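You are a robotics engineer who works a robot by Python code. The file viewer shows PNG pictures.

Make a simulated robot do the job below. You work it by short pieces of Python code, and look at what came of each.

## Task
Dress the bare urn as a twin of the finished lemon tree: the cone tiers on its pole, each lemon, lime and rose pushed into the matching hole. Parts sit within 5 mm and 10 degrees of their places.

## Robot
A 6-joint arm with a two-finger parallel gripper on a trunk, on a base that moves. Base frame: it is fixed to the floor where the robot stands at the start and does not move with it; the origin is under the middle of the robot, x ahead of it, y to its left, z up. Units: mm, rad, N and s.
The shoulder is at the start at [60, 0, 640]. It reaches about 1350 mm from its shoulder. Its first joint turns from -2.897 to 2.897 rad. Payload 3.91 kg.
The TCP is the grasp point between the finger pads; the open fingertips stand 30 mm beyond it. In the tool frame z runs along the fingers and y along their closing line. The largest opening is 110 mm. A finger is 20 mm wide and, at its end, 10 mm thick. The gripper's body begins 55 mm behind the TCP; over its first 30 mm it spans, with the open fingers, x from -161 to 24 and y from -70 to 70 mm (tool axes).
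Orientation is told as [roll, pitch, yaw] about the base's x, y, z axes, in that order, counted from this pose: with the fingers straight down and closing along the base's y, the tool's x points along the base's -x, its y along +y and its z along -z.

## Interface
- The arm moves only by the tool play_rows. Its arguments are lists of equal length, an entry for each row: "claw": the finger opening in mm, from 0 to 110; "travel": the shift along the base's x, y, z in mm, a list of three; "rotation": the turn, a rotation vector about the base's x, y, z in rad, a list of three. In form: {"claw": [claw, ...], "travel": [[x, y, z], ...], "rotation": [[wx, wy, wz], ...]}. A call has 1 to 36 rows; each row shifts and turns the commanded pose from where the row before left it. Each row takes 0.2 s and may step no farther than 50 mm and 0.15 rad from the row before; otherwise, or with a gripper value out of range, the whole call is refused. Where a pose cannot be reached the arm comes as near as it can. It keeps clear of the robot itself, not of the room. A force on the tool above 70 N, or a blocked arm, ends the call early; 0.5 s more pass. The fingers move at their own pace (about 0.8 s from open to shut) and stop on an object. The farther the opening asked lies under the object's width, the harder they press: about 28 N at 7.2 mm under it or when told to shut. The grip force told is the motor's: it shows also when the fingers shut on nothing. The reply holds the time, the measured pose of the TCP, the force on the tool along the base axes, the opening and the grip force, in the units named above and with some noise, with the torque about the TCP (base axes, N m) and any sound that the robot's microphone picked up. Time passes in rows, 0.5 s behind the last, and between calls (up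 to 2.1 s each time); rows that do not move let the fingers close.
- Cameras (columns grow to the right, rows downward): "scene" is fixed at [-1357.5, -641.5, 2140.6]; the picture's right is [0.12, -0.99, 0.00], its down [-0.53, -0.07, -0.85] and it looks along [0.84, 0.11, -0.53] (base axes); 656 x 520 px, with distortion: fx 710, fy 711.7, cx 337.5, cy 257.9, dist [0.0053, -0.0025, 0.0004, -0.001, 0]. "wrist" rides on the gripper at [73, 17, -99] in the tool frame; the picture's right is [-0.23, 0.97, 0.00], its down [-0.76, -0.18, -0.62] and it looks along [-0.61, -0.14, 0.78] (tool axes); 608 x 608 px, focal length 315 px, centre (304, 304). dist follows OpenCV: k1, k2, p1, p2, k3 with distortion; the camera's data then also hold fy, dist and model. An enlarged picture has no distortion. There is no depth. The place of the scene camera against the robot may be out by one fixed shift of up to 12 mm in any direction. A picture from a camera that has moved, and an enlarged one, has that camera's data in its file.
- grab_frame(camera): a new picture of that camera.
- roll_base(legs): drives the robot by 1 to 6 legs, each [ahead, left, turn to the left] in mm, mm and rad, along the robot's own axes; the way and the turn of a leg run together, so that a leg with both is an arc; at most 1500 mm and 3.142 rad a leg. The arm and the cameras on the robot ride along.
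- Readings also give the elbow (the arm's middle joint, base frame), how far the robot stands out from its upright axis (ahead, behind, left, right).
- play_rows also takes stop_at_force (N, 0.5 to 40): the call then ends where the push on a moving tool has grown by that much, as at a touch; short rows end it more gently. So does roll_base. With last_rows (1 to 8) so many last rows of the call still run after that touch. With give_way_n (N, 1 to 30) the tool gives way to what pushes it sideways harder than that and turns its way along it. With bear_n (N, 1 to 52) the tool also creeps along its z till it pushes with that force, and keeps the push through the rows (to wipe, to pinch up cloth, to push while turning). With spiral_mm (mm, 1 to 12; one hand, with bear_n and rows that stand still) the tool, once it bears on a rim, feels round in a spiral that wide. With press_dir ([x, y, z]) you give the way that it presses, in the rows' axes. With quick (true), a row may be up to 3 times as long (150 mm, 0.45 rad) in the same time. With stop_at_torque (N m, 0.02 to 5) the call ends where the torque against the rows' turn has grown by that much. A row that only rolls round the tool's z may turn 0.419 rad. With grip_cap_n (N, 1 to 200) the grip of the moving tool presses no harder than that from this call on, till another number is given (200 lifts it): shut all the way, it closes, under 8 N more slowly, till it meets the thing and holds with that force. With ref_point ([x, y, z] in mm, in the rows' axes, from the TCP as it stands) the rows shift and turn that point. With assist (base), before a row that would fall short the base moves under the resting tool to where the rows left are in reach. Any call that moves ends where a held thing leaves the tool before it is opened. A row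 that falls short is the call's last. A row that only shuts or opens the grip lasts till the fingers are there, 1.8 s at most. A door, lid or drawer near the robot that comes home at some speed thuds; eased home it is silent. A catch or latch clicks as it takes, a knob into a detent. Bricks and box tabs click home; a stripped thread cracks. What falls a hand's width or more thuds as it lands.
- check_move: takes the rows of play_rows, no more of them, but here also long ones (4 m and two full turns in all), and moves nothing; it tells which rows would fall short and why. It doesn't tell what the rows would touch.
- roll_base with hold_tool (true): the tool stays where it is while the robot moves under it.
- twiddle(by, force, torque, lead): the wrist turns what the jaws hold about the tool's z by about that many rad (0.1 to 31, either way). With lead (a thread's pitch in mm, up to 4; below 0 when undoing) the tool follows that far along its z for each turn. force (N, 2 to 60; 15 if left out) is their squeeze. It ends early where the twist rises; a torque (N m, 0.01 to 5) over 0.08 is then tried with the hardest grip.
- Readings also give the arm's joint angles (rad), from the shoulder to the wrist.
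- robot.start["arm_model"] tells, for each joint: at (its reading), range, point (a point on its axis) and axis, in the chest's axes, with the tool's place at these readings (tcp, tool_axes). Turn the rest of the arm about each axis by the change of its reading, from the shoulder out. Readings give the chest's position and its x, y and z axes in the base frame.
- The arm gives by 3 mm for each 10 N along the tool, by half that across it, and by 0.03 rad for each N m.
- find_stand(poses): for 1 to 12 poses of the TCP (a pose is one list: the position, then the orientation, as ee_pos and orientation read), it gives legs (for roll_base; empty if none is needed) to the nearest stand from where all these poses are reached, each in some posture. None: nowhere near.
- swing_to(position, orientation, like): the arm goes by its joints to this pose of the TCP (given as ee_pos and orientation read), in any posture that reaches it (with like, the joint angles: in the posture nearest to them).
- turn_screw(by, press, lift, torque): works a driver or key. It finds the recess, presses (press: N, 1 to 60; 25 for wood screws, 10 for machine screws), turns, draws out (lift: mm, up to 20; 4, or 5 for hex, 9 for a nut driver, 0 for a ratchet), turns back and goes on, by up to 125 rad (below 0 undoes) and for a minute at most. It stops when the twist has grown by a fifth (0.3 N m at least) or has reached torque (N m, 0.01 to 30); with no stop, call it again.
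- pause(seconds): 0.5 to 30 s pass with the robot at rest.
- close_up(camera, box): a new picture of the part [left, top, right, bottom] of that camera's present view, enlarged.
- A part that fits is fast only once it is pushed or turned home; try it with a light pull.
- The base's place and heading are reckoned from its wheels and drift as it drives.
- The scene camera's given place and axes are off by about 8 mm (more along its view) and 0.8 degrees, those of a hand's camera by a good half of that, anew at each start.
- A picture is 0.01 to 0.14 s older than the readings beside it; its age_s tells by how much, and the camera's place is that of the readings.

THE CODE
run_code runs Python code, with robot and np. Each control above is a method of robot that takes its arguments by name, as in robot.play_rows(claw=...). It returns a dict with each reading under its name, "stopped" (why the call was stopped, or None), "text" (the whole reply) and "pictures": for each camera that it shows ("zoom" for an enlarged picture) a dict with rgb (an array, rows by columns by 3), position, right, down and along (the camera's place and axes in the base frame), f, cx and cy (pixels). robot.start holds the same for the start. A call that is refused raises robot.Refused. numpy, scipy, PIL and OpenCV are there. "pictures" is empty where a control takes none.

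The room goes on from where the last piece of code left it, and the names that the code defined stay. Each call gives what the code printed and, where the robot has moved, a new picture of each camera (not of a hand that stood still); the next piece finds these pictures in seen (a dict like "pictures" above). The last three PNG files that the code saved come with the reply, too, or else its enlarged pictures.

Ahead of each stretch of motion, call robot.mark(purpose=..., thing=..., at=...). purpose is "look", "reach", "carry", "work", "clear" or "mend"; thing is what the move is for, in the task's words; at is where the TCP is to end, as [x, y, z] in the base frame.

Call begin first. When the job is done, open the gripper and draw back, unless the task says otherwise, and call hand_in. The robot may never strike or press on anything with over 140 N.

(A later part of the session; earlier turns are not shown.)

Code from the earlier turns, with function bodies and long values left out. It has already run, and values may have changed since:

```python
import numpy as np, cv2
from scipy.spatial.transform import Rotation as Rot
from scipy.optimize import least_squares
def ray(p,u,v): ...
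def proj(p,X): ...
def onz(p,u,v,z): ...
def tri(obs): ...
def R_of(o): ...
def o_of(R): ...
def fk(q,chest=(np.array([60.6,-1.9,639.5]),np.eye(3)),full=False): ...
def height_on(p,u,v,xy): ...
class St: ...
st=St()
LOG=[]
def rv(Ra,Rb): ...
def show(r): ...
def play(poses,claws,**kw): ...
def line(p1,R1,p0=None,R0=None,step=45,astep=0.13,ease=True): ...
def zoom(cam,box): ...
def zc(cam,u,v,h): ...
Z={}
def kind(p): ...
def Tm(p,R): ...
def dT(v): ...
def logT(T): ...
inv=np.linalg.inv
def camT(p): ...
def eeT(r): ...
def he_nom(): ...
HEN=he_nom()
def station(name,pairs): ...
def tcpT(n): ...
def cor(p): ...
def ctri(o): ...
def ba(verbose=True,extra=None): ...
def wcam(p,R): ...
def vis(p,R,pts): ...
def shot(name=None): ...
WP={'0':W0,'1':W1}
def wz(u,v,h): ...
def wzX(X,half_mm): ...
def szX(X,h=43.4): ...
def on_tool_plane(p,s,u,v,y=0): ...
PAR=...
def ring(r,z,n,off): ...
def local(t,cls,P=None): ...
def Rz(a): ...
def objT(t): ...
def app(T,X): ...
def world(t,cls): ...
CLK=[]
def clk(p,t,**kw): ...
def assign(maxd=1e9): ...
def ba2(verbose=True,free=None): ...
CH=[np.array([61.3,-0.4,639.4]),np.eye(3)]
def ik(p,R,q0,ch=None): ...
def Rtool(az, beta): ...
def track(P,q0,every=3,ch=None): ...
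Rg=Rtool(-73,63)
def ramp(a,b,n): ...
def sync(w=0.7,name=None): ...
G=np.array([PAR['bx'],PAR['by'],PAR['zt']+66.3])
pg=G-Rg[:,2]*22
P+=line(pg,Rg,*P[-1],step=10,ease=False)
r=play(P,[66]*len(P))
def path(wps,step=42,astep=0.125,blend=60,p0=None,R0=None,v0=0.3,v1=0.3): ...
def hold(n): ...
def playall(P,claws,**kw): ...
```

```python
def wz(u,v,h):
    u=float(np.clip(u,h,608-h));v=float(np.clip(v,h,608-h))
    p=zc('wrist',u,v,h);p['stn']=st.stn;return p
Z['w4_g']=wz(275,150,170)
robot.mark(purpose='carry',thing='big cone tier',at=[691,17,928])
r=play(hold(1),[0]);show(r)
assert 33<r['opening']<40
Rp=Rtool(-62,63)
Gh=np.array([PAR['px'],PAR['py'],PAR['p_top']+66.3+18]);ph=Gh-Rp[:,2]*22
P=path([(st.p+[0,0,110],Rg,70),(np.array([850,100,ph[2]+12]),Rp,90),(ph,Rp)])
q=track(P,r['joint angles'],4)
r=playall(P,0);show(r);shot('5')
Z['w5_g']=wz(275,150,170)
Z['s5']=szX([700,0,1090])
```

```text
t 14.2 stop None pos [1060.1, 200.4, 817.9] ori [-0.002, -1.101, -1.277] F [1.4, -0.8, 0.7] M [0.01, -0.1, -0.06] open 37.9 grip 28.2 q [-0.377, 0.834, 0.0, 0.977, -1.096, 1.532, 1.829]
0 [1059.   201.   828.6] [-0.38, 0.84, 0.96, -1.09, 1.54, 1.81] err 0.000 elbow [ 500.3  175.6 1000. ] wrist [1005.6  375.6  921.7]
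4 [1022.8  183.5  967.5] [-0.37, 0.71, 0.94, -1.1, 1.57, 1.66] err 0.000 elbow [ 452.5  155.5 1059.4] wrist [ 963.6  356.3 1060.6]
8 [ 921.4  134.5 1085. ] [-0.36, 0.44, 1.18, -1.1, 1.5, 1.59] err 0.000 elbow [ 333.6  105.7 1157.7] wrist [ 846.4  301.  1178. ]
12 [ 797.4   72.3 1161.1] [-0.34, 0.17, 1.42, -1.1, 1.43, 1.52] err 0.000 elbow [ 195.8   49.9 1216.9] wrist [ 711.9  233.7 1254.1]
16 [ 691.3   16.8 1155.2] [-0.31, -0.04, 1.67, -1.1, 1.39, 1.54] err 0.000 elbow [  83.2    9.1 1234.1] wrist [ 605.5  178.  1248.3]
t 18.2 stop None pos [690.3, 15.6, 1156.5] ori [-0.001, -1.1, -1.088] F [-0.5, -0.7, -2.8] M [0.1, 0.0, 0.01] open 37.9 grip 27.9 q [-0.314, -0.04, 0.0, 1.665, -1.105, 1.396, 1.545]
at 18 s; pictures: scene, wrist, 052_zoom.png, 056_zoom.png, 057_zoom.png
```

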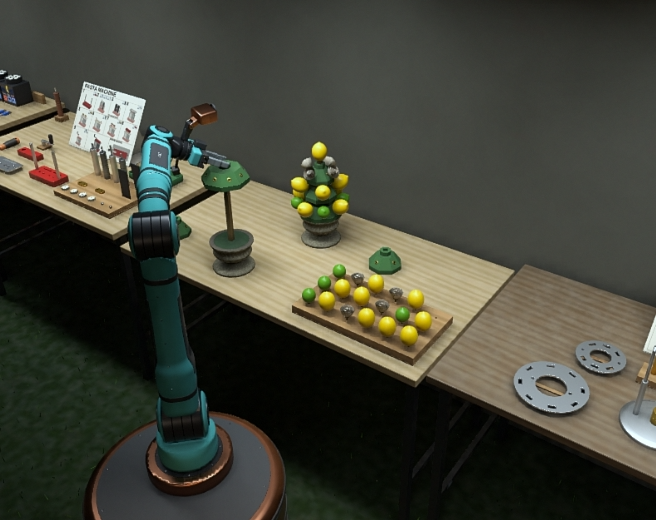

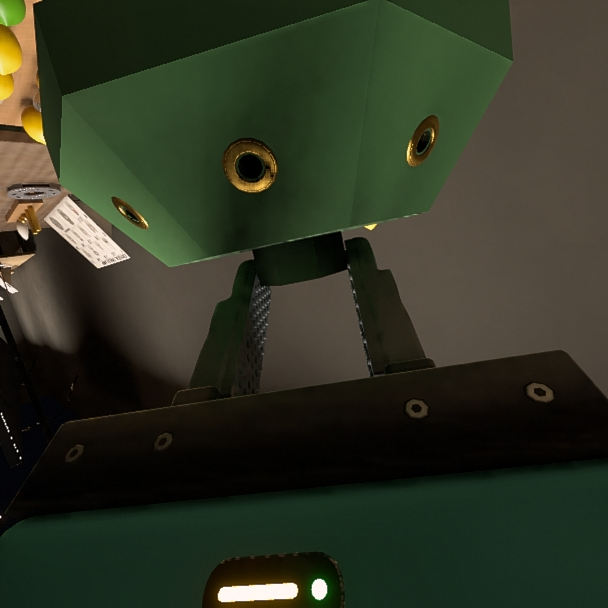

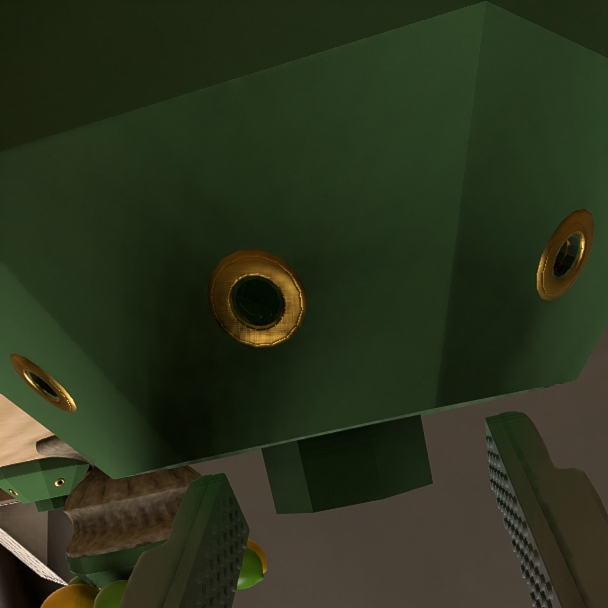

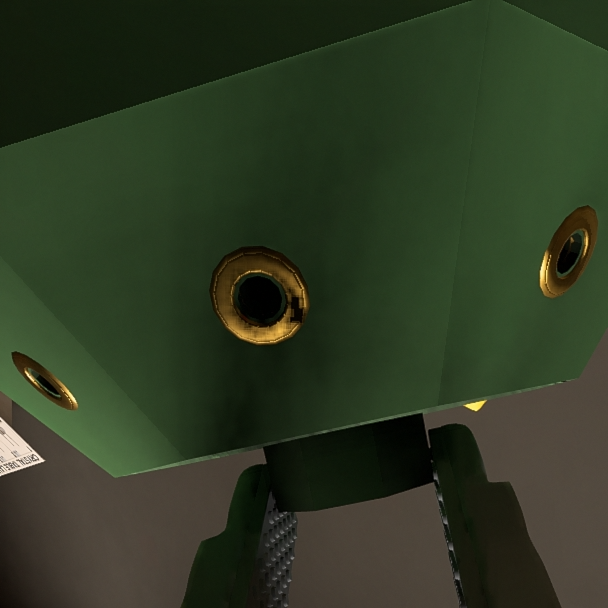

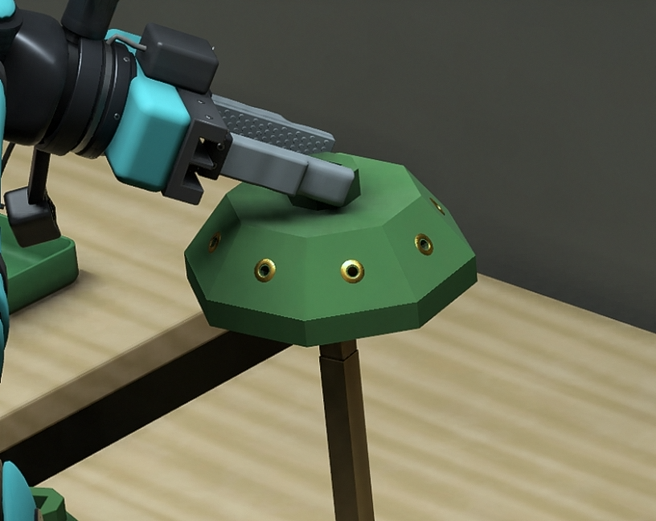

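```python
clk(Z['w4_g'],'b',g=[(257,299),(566,254.5),(43,382)],v1=[(487,2)],v2=[(113,478),(578,379)],c1=[(277,514),(313,512),(432,483)])
clk(WP['4'],'b',v1=[(62,97),(511,63),(60,184)])
assign();ba2()
def fit_obj(t,T0,obs,prior=(3,3,3,.03,.03,.03),sig=2.,verbose=True):
    L=[]
    for p,cls,uvs in obs:
        c=cor(p);X=local(t,cls)
        for uv in uvs:
            i=np.argmin(np.linalg.norm(np.atleast_2d(proj(c,app(T0,X)))-uv,axis=1));L.append((c,X[i],np.array(uv,float)))
    def f(x):
        T=T0@dT(x);return np.r_[np.concatenate([(proj(c,app(T,X))-uv)/sig for c,X,uv in L]),x/np.array(prior)]
    s=least_squares(f,np.zeros(6),loss='soft_l1',f_scale=2,x_scale='jac');T=T0@dT(s.x)
    if verbose:
        sd=np.sqrt(np.diag(inv(s.jac.T@s.jac)));print('pose',T[:3,3],'rpy',np.degrees(Rot.from_matrix(T[:3,:3]).as_euler('xyz')).round(2).tolist(),'sd',sd*[1,1,1,57.3,57.3,57.3],'rms px %.1f'%(sig*np.sqrt(np.mean(s.fun[:-6]**2))))
    return T
T0=tcpT('5')@inv(tcpT('4'))@objT('b');print(T0[:3,3],np.degrees(Rot.from_matrix(T0[:3,:3]).as_euler('xyz')))
ow=[(Z['w5_g'],'g',[(260,296),(569,251.5),(44,380)]),(Z['w5_g'],'v2',[(115,477),(580,377)]),(Z['w5_g'],'c1',[(279,511),(315,511),(433,482)]),(WP['5'],'v1',[(63,95),(513,61),(61,182)])]
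os_=[(Z['s5'],'g',[(265,269.5),(352.5,271),(424,244),(214.5,242)]),(Z['s5'],'v0',[(306,346),(418,328),(477,281),(209,325)]),(Z['s5'],'v1',[(305,321),(417,302),(476,256),(207,300)])]
Tw=fit_obj('b',T0,ow);Ts=fit_obj('b',T0,os_,prior=(1,1,1,.01,.01,.01))
print('pole',PAR['px'],PAR['py'],PAR['pyaw'])
```

```text
scene [-7.1 -1.7 -3.9 -9.8 -0.5  4.2] [3.2 3.4 4.2 1.4 1.3 1.1]
wrist [-1.4 -3.9 -0.2 -0.1  2.5  2.3] [0.4 0.4 0.7 1.3 1.3 1.1]
 stn 0 [-0.1 -0.  -0.2  0.1 -0.2  0. ]
 stn 1 [ 0.1 -0.2  0.1 -0.1  0.1  0.4]
 stn 2 [-0.   0.2  0.  -0.6  0.  -0.1]
 stn 3 [ 0.2 -0.4 -0.1  0.4  0.1 -0. ]
 stn 4 [-0.   0.1 -0.   0.1 -0.1 -0.2]
 stn 5 [ 0. -0. -0. -0.  0. -0.]
zt 740.2(0.7), bx 1064.6(0.5), by 182.2(0.7), byaw -28.0(0.1), b_a0 74.8(0.2), b_h0 15.6(0.5), b_a1 49.8(0.2), b_h1 51.5(0.5), b_ac 19.0(0.1), b_h2 67.5(0.5), b_s 8.4(0.1), b_rg 62.3(0.2), b_hg 33.3(0.5), mx 765.7(1.0), my -536.8(1.0), myaw 5.2(0.2), m_a0 56.7(0.3), m_h0 15.9(0.6), m_a1 31.3(0.3), m_h1 51.4(0.7), m_ac 18.6(0.2), m_h2 67.2(0.5), m_s 8.4(0.2), m_rg 44.5(0.3), m_hg 33.9(0.7), sx 896.0(0.8), sy 269.9(0.8), syaw 0.6(0.4), s_a0 48.4(0.4), s_h0 14.1(1.3), s_a1 23.3(0.5), s_h1 51.5(1.8), s_ac 19.0(30.0), s_h2 67.5(0.8), s_s 8.2(0.3), s_rg 36.1(0.4), s_hg 33.9(0.8), px 700.4(0.6), py -0.6(0.5), pyaw -17.0(0.6), p_top 1060.9(0.7), p_s 7.7(0.1), p_step 1032.0(0.7), p_s2 7.8(0.1), p_bot 850.1(0.9)
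big res b c1 [404. 464.] [0.5 4.2]
big res p top [329. 416.] [-4.   0.8]
[ 698.8   -1.4 1078.9] [ -0.   -0.1 -17.5]
pose [ 699.1   -1.  1078.6] rpy [0.06, -0.04, -17.38] sd [0.3 0.3 0.2 0.3 0.2 0.3] rms px 0.8
pose [ 698.9   -1.5 1079.2] rpy [-0.03, 0.15, -17.5] sd [0.8 0.6 0.6 0.4 0.4 0.4] rms px 0.6
pole 700.4484034955335 -0.5880503816941195 -17.040541144791327
at 18 s; pictures: none, as the robot has not moved
```

```python
HT=inv(tcpT('5'))@Tw   # tier in hand
sync(0.65)
def goal(Tobj,H): 
    T=Tobj@inv(H);return T[:3,3],T[:3,:3]
def onpole(z,yawk=0): return Tm([PAR['px'],PAR['py'],z],Rz(np.radians(PAR['pyaw']+yawk)))
a=goal(onpole(1068),HT);b=goal(onpole(1015),HT)
P=line(*a,step=6,ease=False);P+=line(*b,*a,step=4.5,ease=False)
r=play(P,[0]*len(P),stop_at_force=3.0);show(r);print(r['text'])
Z['s6']=szX([700,0,1040])
```

```text
actual-commanded [-0.6 -1.1  1.1] [-0.9  0.4 -7.4]
t 19.9 stop stopped in row 6: the force on the tool changed by as much as was asked; the commanded pose now lies on the row's line, as far along as the tool got pos [692.7, 15.8, 1139.4] ori [-0.004, -1.1, -1.075] F [-0.4, -1.6, -3.8] M [0.04, 0.04, -0.01] open 37.9 grip 28.2 q [-0.314, -0.042, 0.0, 1.696, -1.108, 1.375, 1.566]
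t: 19.9
ee_pos: [692.7, 15.8, 1139.4]
orientation: [-0.004, -1.1, -1.075]
ft_force: [-0.4, -1.6, -3.8]
moment: [0.04, 0.04, -0.01]
opening: 37.9
finger_force: 28.2
joint angles: [-0.314, -0.042, 0.0, 1.696, -1.108, 1.375, 1.566]
elbow: [79.4, 7.2, 1235.6]
joints allow a turn about the tool's z of: [1.396, -4.538]
robot x, y, heading: [-0.1, 0.2, 0.006]
stands out: [740.0, 305.0, 305.0, 305.0]
chest position: [61.0, 0.6, 639.0]
chest axes: [[1.0, 0.0, -0.003], [0.0, 1.0, -0.0005], [0.003, 0.0005, 1.0]]
stopped in row 6: the force on the tool changed by as much as was asked; the commanded pose now lies on the row's line, as far along as the tool got
at 20 s; pictures: scene, wrist, 060_zoom.png
```

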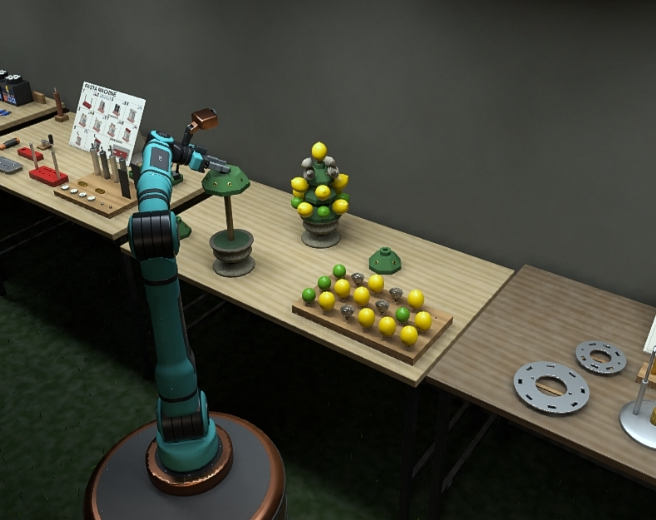

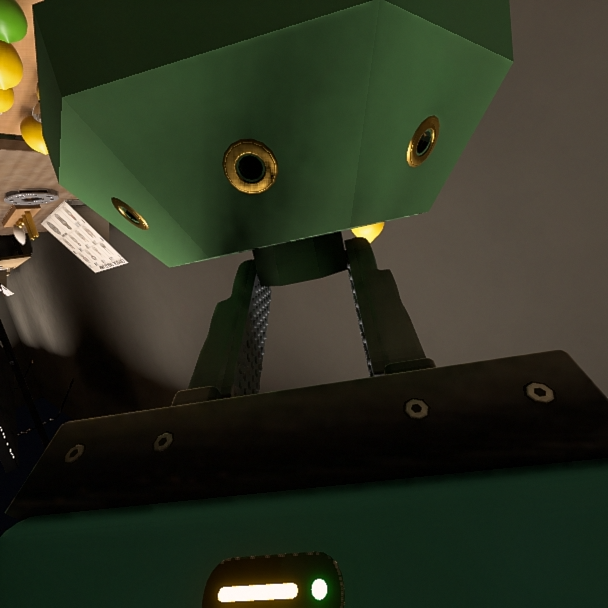

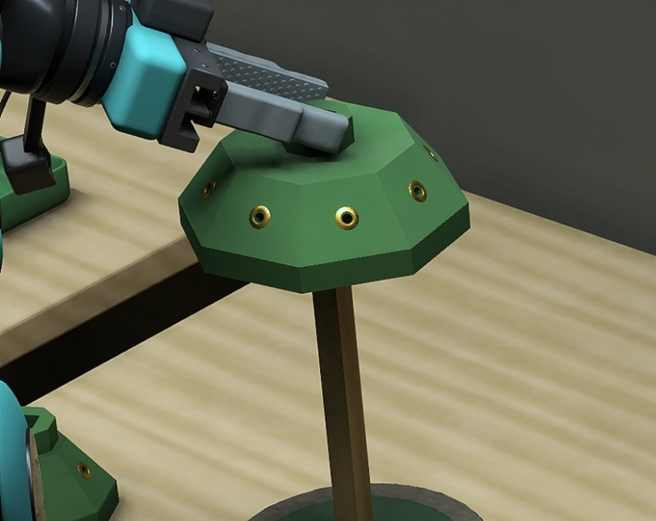

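```python
from scipy.ndimage import map_coordinates, gaussian_filter
shot('6')
for rr in LOG[-2:]:
    pf,Rf=fk(rr['joint angles'],CH);print('fk',pf,np.round(o_of(Rf),4).tolist(),'ee',rr['ee_pos'],rr['orientation'])
for s_ in '56':
    T=camT(WP[s_])@inv(HEN);print('cam->tcp',T[:3,3],np.round(o_of(T[:3,:3]),4).tolist())
def tier_edges(t,T,c,parts=('v0','v1','v2','sk','sl')):
    V={k:app(T,local(t,k)) for k in ('v0','v1','v2','c0','c1')};o=c['position'];E=[]
    def face_vis(a,b,d):
        n=np.cross(b-a,d-a);return n@(o-a)/np.linalg.norm(n)/np.linalg.norm(o-a)
    sk=[face_vis(V['v0'][i],V['v0'][(i+1)%8],V['v1'][i])>0.05 for i in range(8)]
    sl=[face_vis(V['v1'][i],V['v1'][(i+1)%8],V['v2'][i])>0.05 for i in range(8)]
    co=[face_vis(V['c0'][i],V['c0'][(i+1)%8],V['c1'][i])>0.05 for i in range(8)]
    top=T[:3,2]@(o-V['v2'][0])>0
    for i in range(8):
        j=(i+1)%8
        if 'v0' in parts and sk[i]: E.append((('v0',i),('v0',j)))
        if 'v1' in parts and (sk[i] or sl[i]): E.append((('v1',i),('v1',j)))
        if 'v2' in parts and (sl[i] or top): E.append((('v2',i),('v2',j)))
        if 'sk' in parts and (sk[i] or sk[i-1]): E.append((('v0',i),('v1',i)))
        if 'sl' in parts and (sl[i] or sl[i-1]): E.append((('v1',i),('v2',i)))
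        if 'c' in parts:
            if co[i] or top: E.append((('c1',i),('c1',j)))
            if co[i] or co[i-1]: E.append((('c0',i),('c1',i)))
    return [(local(t,a[0])[a[1]],local(t,b[0])[b[1]]) for a,b in E]
def edge_obs(p,T,edges,rad=4,sp=6,thr=2.0,c=None):
    c=c or cor(p);im=gaussian_filter(p['rgb'].astype(float),(0.7,0.7,0));H,W=im.shape[:2];out=[]
    ts=np.arange(-rad-1,rad+1.01,0.25)
    for A,B in edges:
        a,b=proj(c,app(T,np.array([A,B])));L=np.linalg.norm(b-a)
        if L<8: continue
        d=(b-a)/L;n=np.array([-d[1],d[0]])
        for s in np.linspace(0.12,0.88,max(2,int(L/sp))):
            X=A+(B-A)*s;m=proj(c,app(T,X))
            if not(rad+4<m[0]<W-rad-4 and rad+4<m[1]<H-rad-4): continue
            pts=m+ts[None,:,None]*n+np.array([-2,-1,0,1,2])[:,None,None]*d
            pr=np.stack([map_coordinates(im[...,k],[pts[...,1],pts[...,0]],order=1).mean(0) for k in range(3)],1)
            g=np.linalg.norm(pr[4:]-pr[:-4],axis=1);tt=ts[2:-2];i=np.argmax(g)
            if g[i]<thr or i<2 or i>len(g)-3: continue
            w=np.clip(g-0.6*g[i],0,None)*(abs(tt-tt[i])<1.6);t0=(w@tt)/w.sum()
            out.append((X,m+t0*n,n))
    return out
def edge_fit(pics,T0,edgefn,prior=(3,3,3,.02,.02,.02),rads=(6,3,2),verbose=True):
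    T=T0.copy();x=np.zeros(6)
    for rad in rads:
        O=[]
        for p in pics:
            c=cor(p);o=edge_obs(p,T,edgefn(T,c),rad)
            if o: O.append((c,*[np.array(z) for z in zip(*o)]))
        def f(x):
            Tx=T0@dT(x);return np.concatenate([((np.atleast_2d(proj(c,app(Tx,X)))-m)*n).sum(1)/0.7 for c,X,m,n in O]+[x/np.array(prior)])
        s=least_squares(f,x,loss='cauchy',f_scale=1.5,x_scale='jac');x=s.x;T=T0@dT(x)
    if verbose: print('n',len(s.fun)-6,'med px %.2f'%(0.7*np.median(abs(s.fun[:-6]))),'pos',T[:3,3].round(2).tolist(),'rpy',np.degrees(Rot.from_matrix(T[:3,:3]).as_euler('xyz')).round(2).tolist())
    return T
def pole_edges(T,c,zlo=860,zhi=1025,top=False):
    B=local('p','bot');o=c['position'];Bw=app(T,B);E=[]
    fv=[np.cross(Bw[(i+1)%4]-Bw[i],T[:3,2])@(o-Bw[i])>0 for i in range(4)]
    for i in range(4):
        if fv[i]!=fv[i-1] or fv[i]: E.append((np.r_[B[i,:2],zlo],np.r_[B[i,:2],zhi]))
    if top:
        U=local('p','top');E+=[(U[i],U[(i+1)%4]) for i in range(4) if not fv[i]]
    return E
Tt5=edge_fit([Z['s5']],Tw,lambda T,c:tier_edges('b',T,c),prior=(.5,2,2,.005,.005,.02))
T0=tcpT('6')@HT;print(T0[:3,3])
Tt6=edge_fit([Z['s6']],T0,lambda T,c:tier_edges('b',T,c),prior=(.5,2,2,.005,.005,.02))
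Tp=edge_fit([Z['s6']],objT('p'),lambda T,c:pole_edges(T,c,870,1010),prior=(1,1,.01,1e-5,1e-5,.05))
Tp=edge_fit([Z['s4']],objT('p'),lambda T,c:pole_edges(T,c,870,1025),prior=(1,1,.01,1e-5,1e-5,.05))
Tp=edge_fit([Z['s4'],Z['w_urn'],Z['w2_urn'],Z['w2_pole']],objT('p'),lambda T,c:pole_edges(T,c,870,1025),prior=(1,1,.01,1e-5,1e-5,.05))
cs=cor(Z['s6']);print(proj(cs,Tt6[:3,3]),proj(cs,[PAR['px'],PAR['py'],PAR['p_top']]),'mm/px',np.linalg.norm(cs['position']-Tt6[:3,3])/cs['f'])
```

```text
fk [ 688.2   15.8 1159. ] [0.0046, -1.1048, -1.0933] ee [690.3, 15.6, 1156.5] [-0.001, -1.1, -1.088]
fk [ 688.7   16.4 1142.8] [0.0027, -1.1031, -1.0821] ee [692.7, 15.8, 1139.4] [-0.004, -1.1, -1.075]
cam->tcp [ 691.    15.6 1156.1] [-0.0024, -1.1004, -1.0879]
cam->tcp [ 692.6   15.2 1139.8] [-0.0096, -1.0992, -1.0717]
n 252 med px 0.16 pos [696.2, -2.22, 1080.75] rpy [-0.08, 0.01, -17.49]
[ 701.1   -1.  1061.8]
n 238 med px 0.15 pos [696.97, -1.53, 1063.51] rpy [0.04, 0.37, -17.03]
n 105 med px 0.23 pos [700.09, -0.52, -0.0] rpy [0.0, 0.0, -17.6]
n 117 med px 0.26 pos [699.88, -0.5, 0.0] rpy [0.0, -0.0, -15.24]
n 398 med px 0.36 pos [700.08, -0.63, -0.0] rpy [-0.0, 0.0, -16.62]
[325.1 225.3] [325.4 226.5] mm/px 0.5658767629029021
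at 20 s; pictures: none, as the robot has not moved
```

```python
def resync(r):
    st.p=np.array(r['ee_pos'],float);st.R=R_of(r['orientation'])
r=play(hold(2),[0,0],bear_n=5,spiral_mm=3,press_dir=[0,0,-1]);print(r['text']);resync(r)
shot('7');Z['s7']=szX([700,0,1020])
```

```text
t: 32.3
ee_pos: [691.8, 14.0, 1075.6]
orientation: [-0.007, -1.099, -1.075]
ft_force: [-2.4, 2.2, -2.9]
mean force: [-1.09, 0.25, -2.78]
moment: [0.04, 0.03, -0.02]
opening: 37.9
finger_force: 28.2
joint angles: [-0.312, -0.035, 0.0, 1.805, -1.131, 1.325, 1.672]
elbow: [82.2, 7.7, 1234.2]
joints allow a turn about the tool's z of: [1.222, -4.538]
robot x, y, heading: [-0.1, 0.2, 0.006]
stands out: [740.0, 305.0, 305.0, 305.0]
chest position: [60.9, 0.7, 639.0]
chest axes: [[1.0, 0.0, -0.0028], [0.0, 1.0, -0.0005], [0.0028, 0.0005, 1.0]]
at 32 s; pictures: scene, wrist, 065_zoom.png
```

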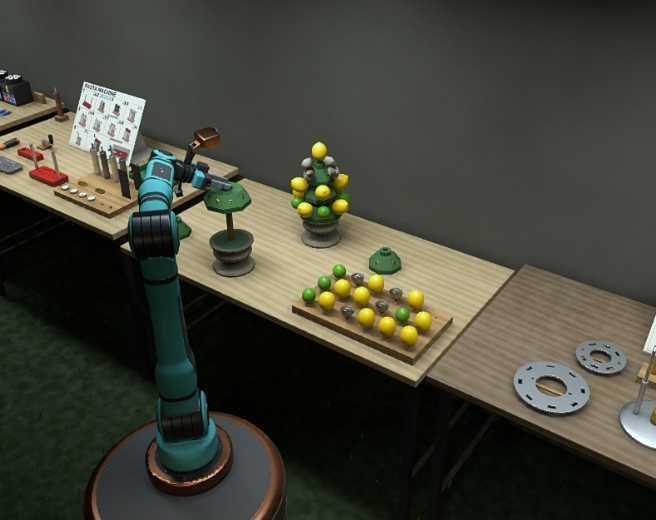

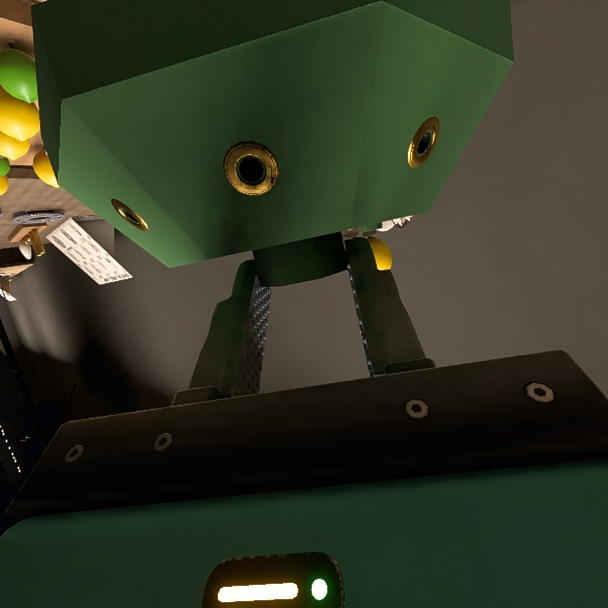

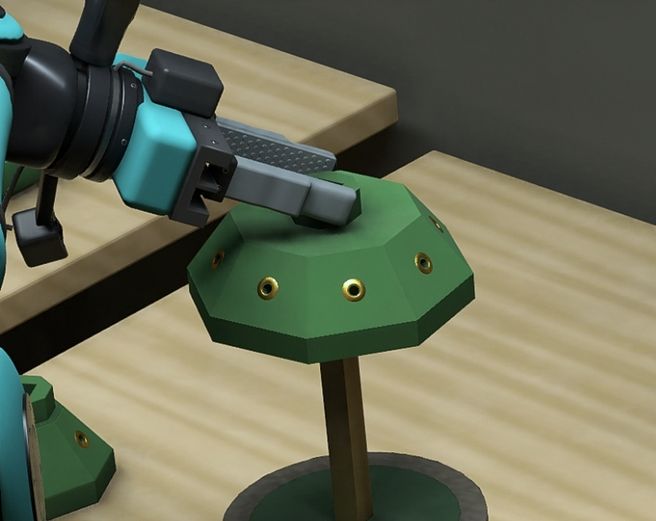

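```python
zb=(tcpT('7')@HT)[2,3];print((tcpT('7')@HT)[:3,3])
d=np.array([-0.4,0.1,850.1-zb])
P=line(st.p+d+[0,0,8],st.R,step=20,ease=False);P+=line(st.p+d-[0,0,2.0],st.R,*P[-1],step=2,ease=False)
r=play(P,[0]*len(P),stop_at_force=6);show(r)
shot('8');Z['s8']=szX([700,20,960],52);print((tcpT('8')@HT)[:3,3])
```

```text
[700.3  -2.3 998. ]
t 39.2 stop None pos [691.7, 15.6, 927.5] ori [0.005, -1.108, -1.085] F [-0.6, -0.4, 3.3] M [-0.06, -0.34, 0.02] open 37.9 grip 27.5 q [-0.316, 0.028, 0.0, 2.018, -1.22, 1.22, 1.946]
[700.8  -0.7 850.1]
at 39 s; pictures: scene, wrist, 069_zoom.png
```

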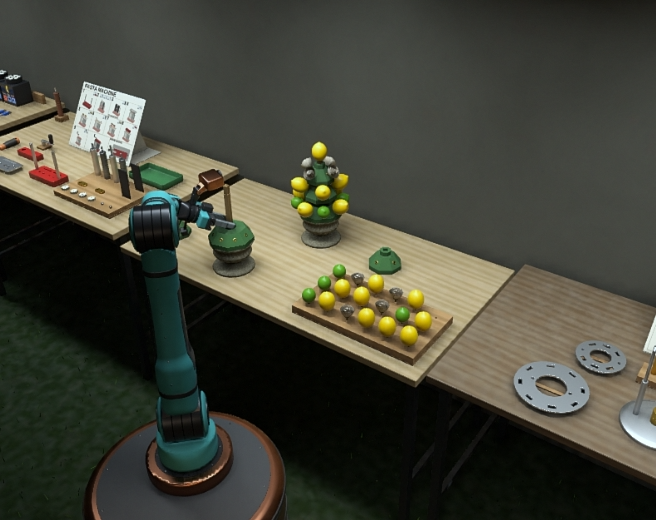

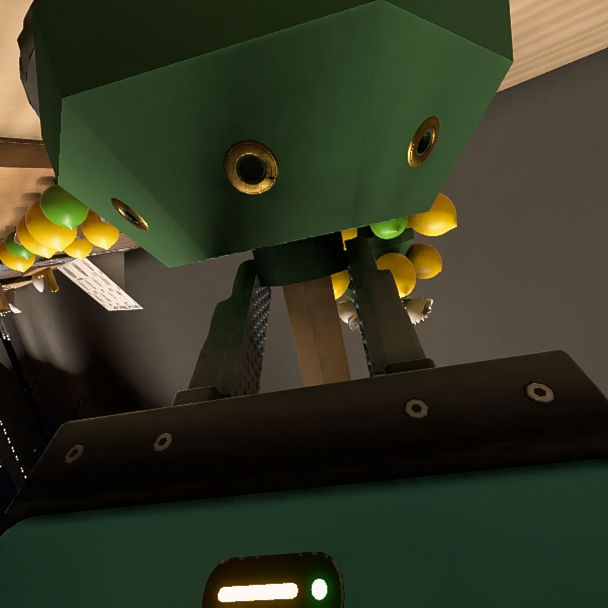

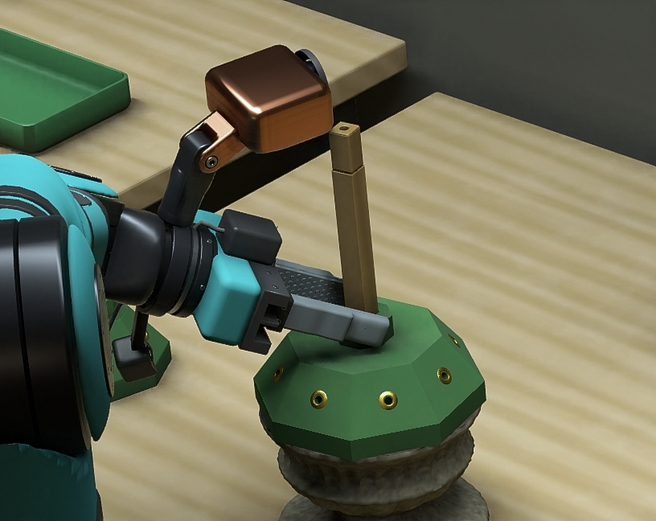

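```python
sync(0.6)
robot.mark(purpose='clear',thing='big cone tier',at=(st.p-st.R[:,2]*60).tolist())
r=play([(st.p+[0,0,1.5],st.R),(st.p+[0,0,1.5],st.R)],[64,64])
Rg=Rtool(PAR['myaw']-90,40);G=np.array([PAR['mx'],PAR['my'],PAR['zt']+66.0]);pg=G-Rg[:,2]*22
pre=pg-Rg[:,2]*65+[0,0,20]
robot.mark(purpose='reach',thing='middle cone tier',at=pg.tolist())
P=path([(st.p-st.R[:,2]*75+[0,0,8],st.R,35),([655,95,1150],Rtool(-66,52),80),([725,-330,1150],Rtool(-82,40),130),(pre,Rg)])
q=track(P,r['joint angles'],3)
r=playall(P,68);show(r);shot('9')
Z['w9_mid']=wzX([765.7,-536.8,785],65)
Z['s9']=szX([700,0,940],48)
```

```text
actual-commanded [0.4 2.2 1.9] [-5.9 -8.3  0.2]
0 [686.8  24.5 934.8] [-0.33, 0.03, 2.01, -1.2, 1.23, 1.94] err 0.000 elbow [ 118.3   21.5 1231.4] wrist [ 600.6  186.1 1027. ]
3 [ 658.8   79.7 1015.3] [-0.43, -0.02, 1.89, -1.08, 1.39, 1.81] err 0.000 elbow [  89.9   15.3 1233.7] wrist [ 577.7  238.5 1116.4]
6 [ 659.2   70.6 1132.6] [-0.39, -0.03, 1.64, -0.91, 1.53, 1.59] err 0.000 elbow [  86.    12.2 1234. ] wrist [ 593.9  219.5 1257.4]
9 [ 678.1  -45.5 1150. ] [-0.17, -0.03, 1.59, -0.83, 1.46, 1.46] err 0.000 elbow [  89.6    6.6 1233.9] wrist [ 628.4   98.6 1287.1]
12 [ 697.9 -165.7 1150. ] [0.05, 0.02, 1.52, -0.75, 1.38, 1.34] err 0.000 elbow [ 116.9   -1.2 1231.9] wrist [ 661.6  -26.3 1295.9]
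15 [ 718.  -284.2 1136. ] [0.24, 0.1, 1.44, -0.68, 1.33, 1.24] err 0.000 elbow [ 163.9  -23.5 1225.1] wrist [ 694.2 -150.4 1289.5]
18 [ 736.6 -378.5 1064. ] [0.36, 0.19, 1.46, -0.65, 1.21, 1.23] err 0.000 elbow [ 206.4  -53.8 1213.9] wrist [ 720.1 -247.6 1220.9]
21 [ 751.2 -441.3  960.7] [0.43, 0.27, 1.54, -0.69, 1.05, 1.3] err 0.000 elbow [ 244.2  -83.3 1199.3] wrist [ 737.6 -310.2 1117.7]
24 [ 760.6 -481.1  892.9] [0.47, 0.34, 1.56, -0.72, 0.96, 1.35] err 0.000 elbow [ 274.3 -108.  1184.1] wrist [ 748.6 -349.9 1049.9]
t 45.9 stop None pos [762.0, -480.1, 891.1] ori [-0.005, -0.692, -1.48] F [-0.1, -0.8, 0.7] M [0.01, -0.03, -0.03] open 68.0 grip 0.0 q [0.469, 0.332, 0.0, 1.567, -0.719, 0.965, 1.349]
at 46 s; pictures: scene, wrist, 074_zoom.png, 075_zoom.png
```

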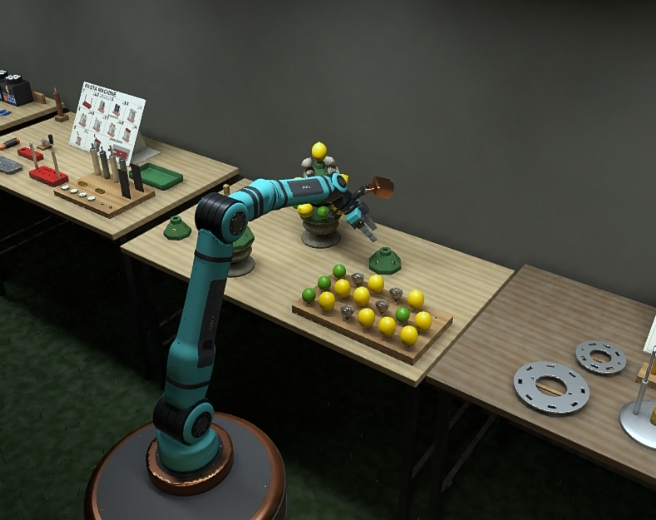

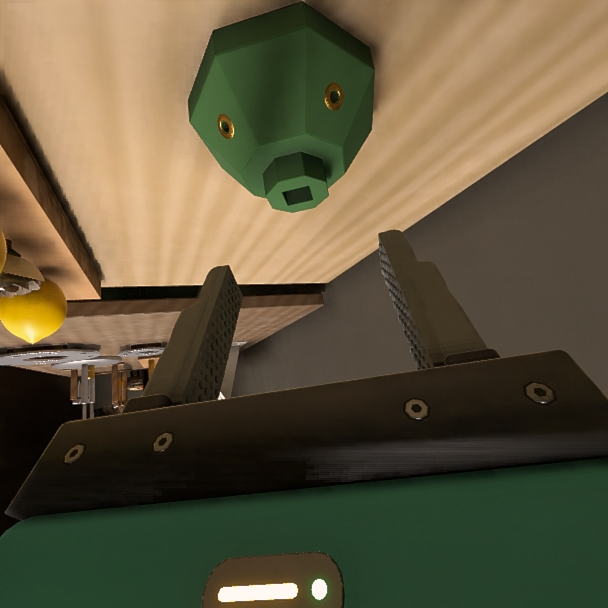

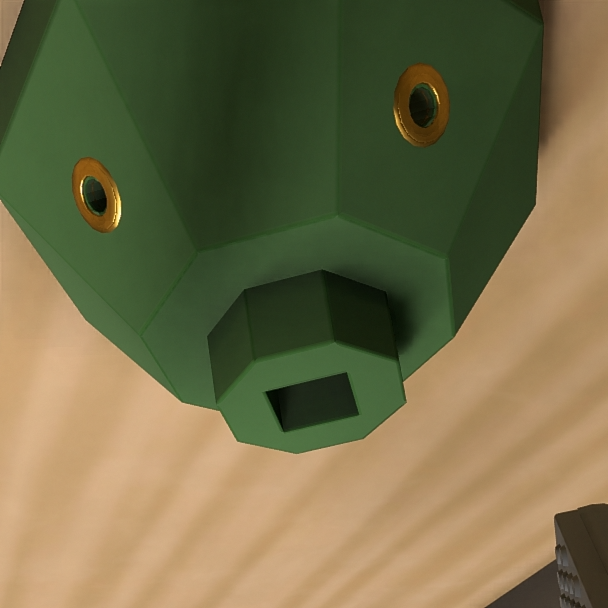

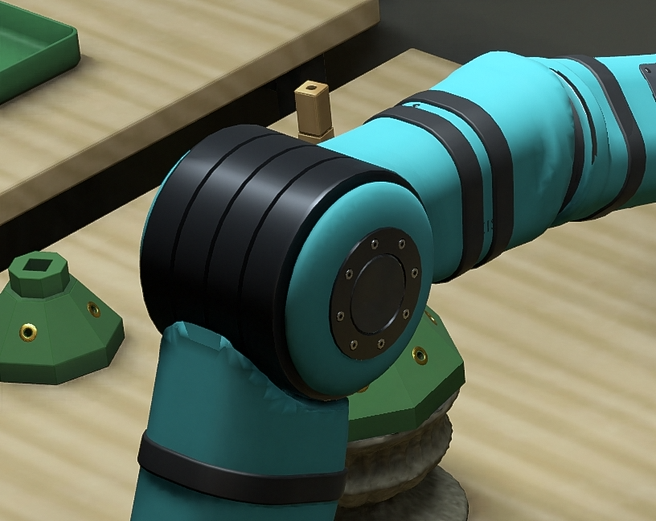

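```python
print('pole top pred',proj(cor(Z['s9']),[PAR['px'],PAR['py'],PAR['p_top']]),'seen (311,88)')
clk(Z['w9_mid'],'m',g=[(421.5,105),(96,194)],sq=[(264,391),(348,372),(360,415),(283,433)],c1=[(253,343),(333,339),(397,358),(406,402),(363,439),(297,454),(238,442),(216,378)],c0=[(245,289),(323,269),(386,292),(208,337)],v2=[(197,252),(338,214),(447,256),(141,334),(182,402),(456,334)])
clk(WP['9'],'m',v0=[(303,1.5),(213,31)],v1=[(305,28),(215,58)])
assign();ba2()
sync(0.85)
Rg=Rtool(PAR['myaw']-90,40);G=np.array([PAR['mx'],PAR['my'],PAR['zt']+66.0]);pg=G-Rg[:,2]*22
P=line(pg-Rg[:,2]*20+[0,0,3],Rg,step=32,ease=False);P+=line(pg,Rg,*P[-1],step=11,ease=False)
r=play(P,[60]*len(P));show(r);shot('10')
```

```text
pole top pred [311.5  88.9] seen (311,88)
scene [ -7.7  -2.4  -4.8 -10.2  -0.3   4.7] [3.2 3.4 3.5 1.4 1.3 0.9]
wrist [-1.3 -3.9 -0.4  0.6  1.7  2.8] [0.4 0.4 0.6 1.2 1.2 1. ]
 stn 0 [-0.1  0.  -0.1  0.  -0.1 -0. ]
 stn 1 [ 0.1 -0.1 -0.2 -0.2  0.   0.4]
 stn 2 [-0.   0.1 -0.  -0.5 -0.2 -0.2]
 stn 3 [ 0.1 -0.4 -0.1  0.5  0.  -0.1]
 stn 4 [-0.   0.1  0.1  0.1 -0.2 -0.3]
 stn 5 [-0. -0. -0.  0.  0. -0.]
 stn 6 [ 0.  0.  0.  0.  0. -0.]
 stn 7 [-0.  0.  0. -0. -0. -0.]
 stn 8 [ 0.  0.  0. -0.  0.  0.]
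 stn 9 [ 0.3  0.3  0.1 -0.   0.4  0.3]
zt 740.3(0.6), bx 1064.6(0.5), by 182.2(0.7), byaw -28.0(0.1), b_a0 74.9(0.2), b_h0 15.5(0.5), b_a1 49.8(0.2), b_h1 51.3(0.5), b_ac 19.0(0.1), b_h2 67.3(0.5), b_s 8.5(0.1), b_rg 62.4(0.2), b_hg 33.2(0.5), mx 764.8(0.6), my -536.8(0.8), myaw 5.3(0.2), m_a0 56.7(0.2), m_h0 16.1(0.5), m_a1 31.6(0.2), m_h1 51.7(0.5), m_ac 18.9(0.1), m_h2 67.4(0.4), m_s 8.5(0.1), m_rg 44.3(0.3), m_hg 33.7(0.5), sx 896.0(0.8), sy 270.0(0.8), syaw 0.6(0.4), s_a0 48.4(0.4), s_h0 14.0(1.3), s_a1 23.3(0.5), s_h1 51.7(1.8), s_ac 19.0(30.0), s_h2 67.5(0.7), s_s 8.2(0.3), s_rg 36.1(0.4), s_hg 33.9(0.8), px 700.2(0.5), py -0.5(0.5), pyaw -17.1(0.6), p_top 1061.1(0.6), p_s 7.7(0.1), p_step 1032.1(0.7), p_s2 7.8(0.1), p_bot 850.0(0.9)
big res b c1 [404. 464.] [0.5 4.2]
big res p top [329. 416.] [-4.1  0.8]
big res m c1 [253. 343.] [ 1.6 16.9]
big res m c1 [216. 378.] [ 0.4 25. ]
actual-commanded [ 1.8  1.2 -2. ] [ 6.5  5.1 -2.3]
t 47.3 stop None pos [762.3, -523.6, 824.1] ori [0.002, -0.698, -1.476] F [-0.2, -0.1, -0.7] M [0.0, 0.02, -0.02] open 60.0 grip 0.1 q [0.518, 0.394, 0.0, 1.6, -0.768, 0.853, 1.393]
at 47 s; pictures: scene, wrist
```

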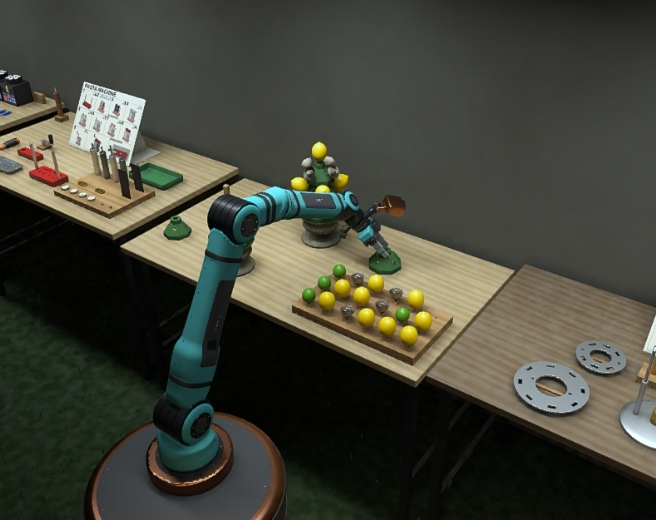

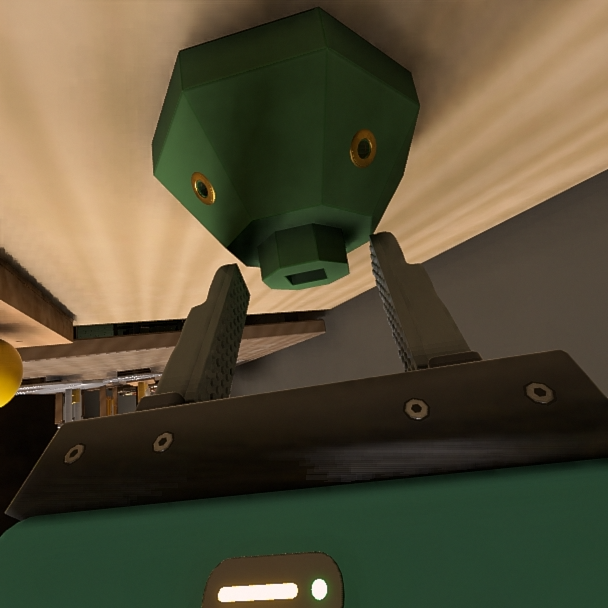

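```python
CLK[:]=[c for c in CLK if np.linalg.norm(proj(cor(c[0]),world(c[1],c[2])[c[4]])-c[3])<8]
T10=edge_fit([WP['10']],objT('m'),lambda T,c:tier_edges('m',T,c,('v0','v1','v2','sk','sl','c')),prior=(2,2,2,.003,.003,.02),rads=(4,2,2))
H0=inv(tcpT('10'))@objT('m')
Rp=Rtool(PAR['pyaw']-90,40)
Gh=np.array([PAR['px'],PAR['py'],PAR['p_top']+66+14]);ph=Gh-Rp[:,2]*22
robot.mark(purpose='carry',thing='middle cone tier',at=(ph-[0,0,158]).tolist())
r=play(hold(1),[0]);show(r);assert 33<r['opening']<40
P=path([(st.p+[-10,10,130],Rg,70),(np.array([705,-230,ph[2]+18]),Rtool(-100,40),110),(ph+[0,-40,14],Rp,30),(ph,Rp)])
q=track(P,r['joint angles'],4)
r=playall(P,0);show(r);shot('11')
Z['w11']=wz(290,150,150)
Z['s11']=szX([700,0,1070])
```

```text
n 329 med px 0.32 pos [764.28, -537.49, 740.02] rpy [0.19, -0.07, 5.64]
t 48.1 stop None pos [762.1, -522.9, 824.0] ori [-0.001, -0.696, -1.472] F [0.2, -0.2, 0.0] M [-0.01, -0.03, 0.0] open 37.5 grip 27.8 q [0.518, 0.394, 0.0, 1.602, -0.768, 0.853, 1.391]
0 [ 762.6 -521.8  835.2] [0.52, 0.4, 1.58, -0.76, 0.87, 1.38] err 0.000 elbow [ 298.1 -133.8 1168.3] wrist [ 750.3 -390.6  992.2]
4 [ 748.5 -482.2  973.1] [0.48, 0.3, 1.47, -0.68, 1.08, 1.27] err 0.000 elbow [ 255.7  -99.9 1192.6] wrist [ 740.1 -350.7 1130.1]
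8 [ 727.1 -358.6 1074.6] [0.33, 0.2, 1.42, -0.68, 1.36, 1.39] err 0.000 elbow [ 214.3  -50.9 1212.1] wrist [ 734.  -227.  1231.6]
12 [ 708.4 -223.6 1159.3] [0.14, 0.16, 1.32, -0.7, 1.66, 1.53] err 0.000 elbow [ 195.9  -17.9 1218.7] wrist [ 730.9  -93.7 1316.3]
16 [ 704.5  -63.8 1172.7] [-0.09, 0.17, 1.28, -0.69, 1.9, 1.78] err 0.000 elbow [ 205.1   14.6 1216.6] wrist [ 740.3   63.  1329.7]
19 [ 704.4   13.  1157.9] [-0.2, 0.19, 1.28, -0.66, 1.96, 1.9] err 0.000 elbow [ 213.9   32.5 1213.6] wrist [ 743.  139. 1315.]
t 53.5 stop None pos [703.9, 11.6, 1158.2] ori [0.002, -0.704, -1.864] F [0.3, 0.1, -1.7] M [0.02, -0.03, 0.0] open 37.5 grip 27.8 q [-0.201, 0.18, 0.0, 1.285, -0.665, 1.963, 1.895]
at 54 s; pictures: scene, wrist, 083_zoom.png, 084_zoom.png
```

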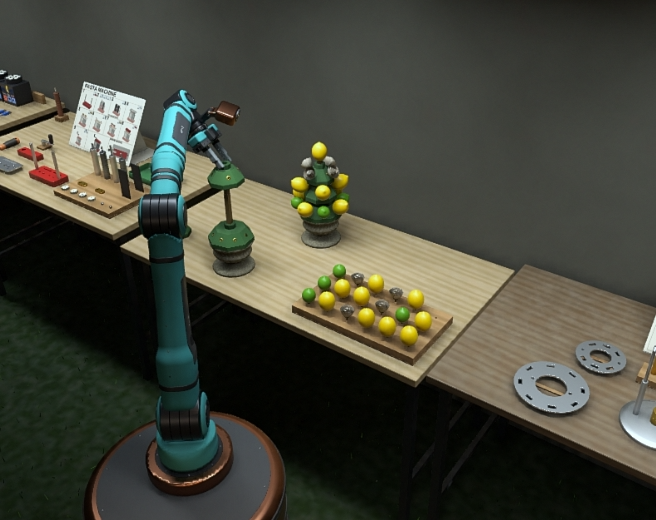

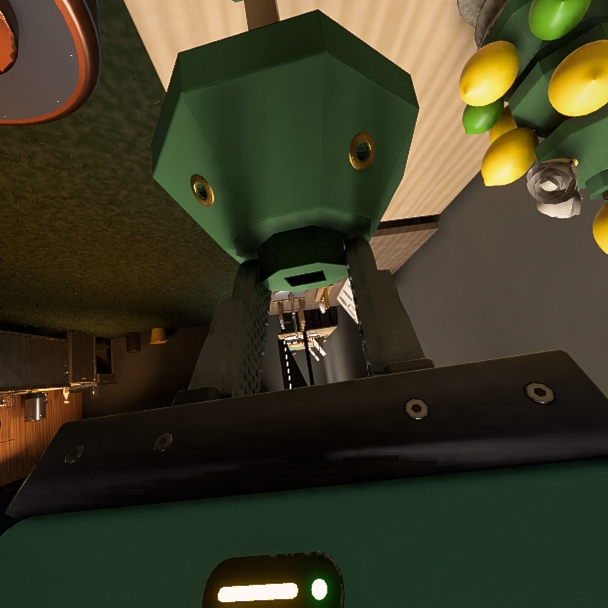

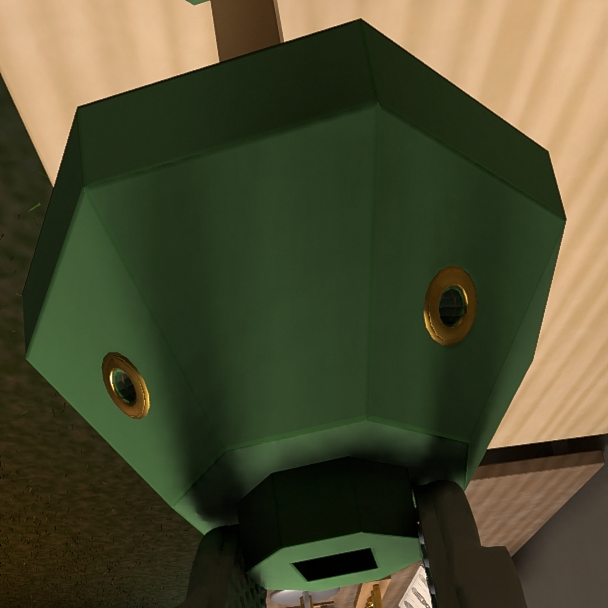

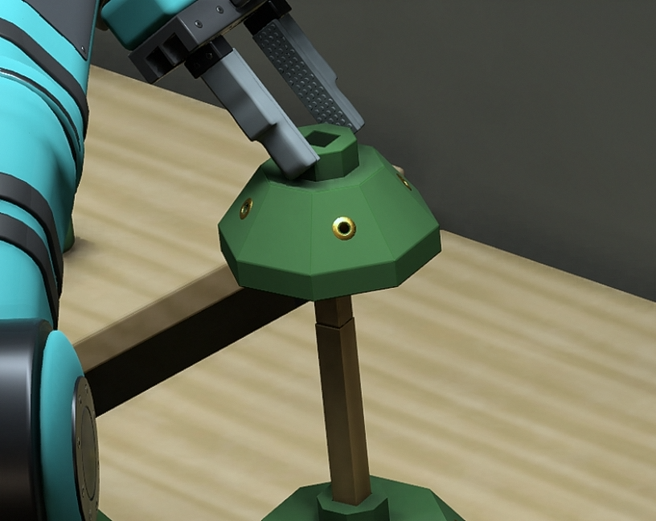

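```python
Z['w11_p']=wz(262,51,51)
T0=tcpT('11')@H0;print(T0[:3,3])
ALLP=('v0','v1','v2','sk','sl','c')
Tw=edge_fit([Z['w11']],T0,lambda T,c:tier_edges('m',T,c,ALLP),prior=(2,2,2,.01,.01,.02),rads=(7,4,2))
def lateral(p,Ta,Tb,za=0,zb=None):
    # sideways offset (mm, to the picture's right) of a's axis from b's axis, as this camera sees it
    c=cor(p);A=app(Ta,[0,0,za]);B=np.r_[Tb[:2,3],A[2]];n=np.cross(B-c['position'],[0,0,1.]);n/=np.linalg.norm(n);return float((A-B)@n),n
Tpw=edge_fit([Z['w11_p']],objT('p'),lambda T,c:pole_edges(T,c,935,965),prior=(1,1,.01,1e-5,1e-5,.002),rads=(12,6,3))
print('wrist lateral',lateral(Z['w11'],Tw,Tpw))
Ts=edge_fit([Z['s11']],Tw,lambda T,c:tier_edges('m',T,c),prior=(.5,2,2,.003,.003,.02))
Tps=edge_fit([Z['s11']],objT('p'),lambda T,c:pole_edges(T,c,930,1025),prior=(1,1,.01,1e-5,1e-5,.01))
print('scene lateral',lateral(Z['s11'],Ts,Tps))
print(st.p,tcpT('11')[:3,3])
```

```text
[ 701.    -1.5 1074.7]
n 617 med px 0.49 pos [700.02, -1.8, 1075.52] rpy [-0.16, -0.39, -16.85]
numpy/_core/fromnumeric.py:3860: RuntimeWarning: Mean of empty slice.
  return _methods._mean(a, axis=axis, dtype=dtype,
numpy/_core/_methods.py:144: RuntimeWarning: invalid value encountered in scalar divide
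  ret = ret.dtype.type(ret / rcount)
n 0 med px nan pos [700.21, -0.48, 0.0] rpy [0.0, 0.0, -17.05]
wrist lateral (-0.35787808799298704, array([-0.9,  0.4,  0. ]))
n 195 med px 0.38 pos [699.87, -2.24, 1076.85] rpy [-0.07, -0.3, -16.78]
n 72 med px 0.22 pos [699.92, -0.28, 0.0] rpy [0.0, -0.0, -17.53]
scene lateral (1.8585929031873738, array([ 0.3, -1. ,  0. ]))
[ 704.4   13.  1157.9] [ 704.2   12.  1158.5]
at 54 s; pictures: 086_zoom.png
```

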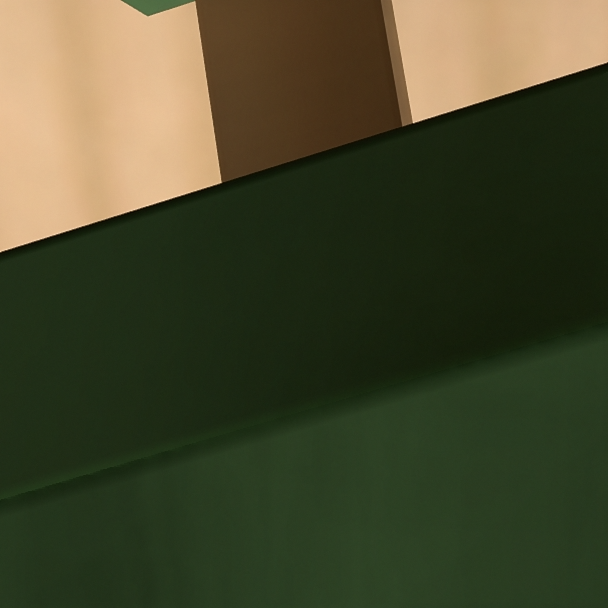

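```python
c=cor(Z['w11_p'])
for z in (960,980,1000,1020,1030): print(z,proj(c,app(objT('p'),np.c_[local('p','bot')[:,:2],[z]*4])).round(0).tolist())
def visz(u,v): return height_on(c,u,v,(PAR['px']+2.3,PAR['py']+7.5))[2]
zl,zh=visz(300,15),visz(310,120);print(zl,zh)
Tpw=edge_fit([Z['w11_p']],objT('p'),lambda T,c:pole_edges(T,c,zl,zh),prior=(1,1,.01,1e-5,1e-5,.002),rads=(9,5,3))
a,na=lateral(Z['w11'],Tw,Tpw);b,nb=lateral(Z['s11'],Ts,Tps)
off=np.linalg.solve(np.array([na[:2],nb[:2]]),[a,b]);print(a,b,'tier - pole',off)
```

```text
960 [[323.0, -317.0], [159.0, -259.0], [217.0, -63.0], [369.0, -113.0]]
980 [[352.0, -149.0], [184.0, -92.0], [241.0, 95.0], [397.0, 45.0]]
1000 [[383.0, 28.0], [209.0, 84.0], [266.0, 260.0], [425.0, 211.0]]
1020 [[415.0, 214.0], [237.0, 268.0], [292.0, 433.0], [456.0, 385.0]]
1030 [[431.0, 310.0], [251.0, 364.0], [306.0, 522.0], [471.0, 475.0]]
995.7006285101952 1007.1519987579584
n 24 med px 0.03 pos [701.51, 2.43, 0.0] rpy [-0.0, 0.0, -17.06]
-0.3497920814368828 1.8585929031873738 tier - pole [-0.6 -2.1]
at 54 s; pictures: none, as the robot has not moved
```

```python
HT=inv(tcpT('11'))@Tw
def rel_goal(Tnow,Twant):
    D=Twant@inv(Tnow);T=D@tcpT(st.stn);Tc=tcpT(st.stn)
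    return st.p+(T[:3,3]-Tc[:3,3]),D[:3,:3]@st.R
Twant=Tm([Tw[0,3]+0.45,Tw[1,3]+1.8,1065.5],Rot.from_euler('xyz',[-0.05,-0.12,-17.0],degrees=True).as_matrix())
a=rel_goal(Tw,Twant)
P=line(*a,step=6,ease=False)+[a]
P+=line(a[0]-[0,0,44],a[1],*a,step=4,ease=False)
r=play(P,[0]*len(P),stop_at_force=3.0);show(r)
if r['stopped']:
    r=play(hold(2),[0,0],bear_n=5,spiral_mm=3,press_dir=[0,0,-1]);print(r['text']);resync(r)
shot('12');print((tcpT('12')@HT)[:3,3])
```

```text
t 57.0 stop None pos [703.5, 12.9, 1103.8] ori [-0.003, -0.696, -1.869] F [0.5, 1.1, -2.2] M [0.03, 0.03, -0.01] open 37.5 grip 27.6 q [-0.201, 0.169, 0.0, 1.398, -0.632, 1.887, 1.967]
[ 699.2   -0.4 1020.5]
at 57 s; pictures: scene, wrist
```

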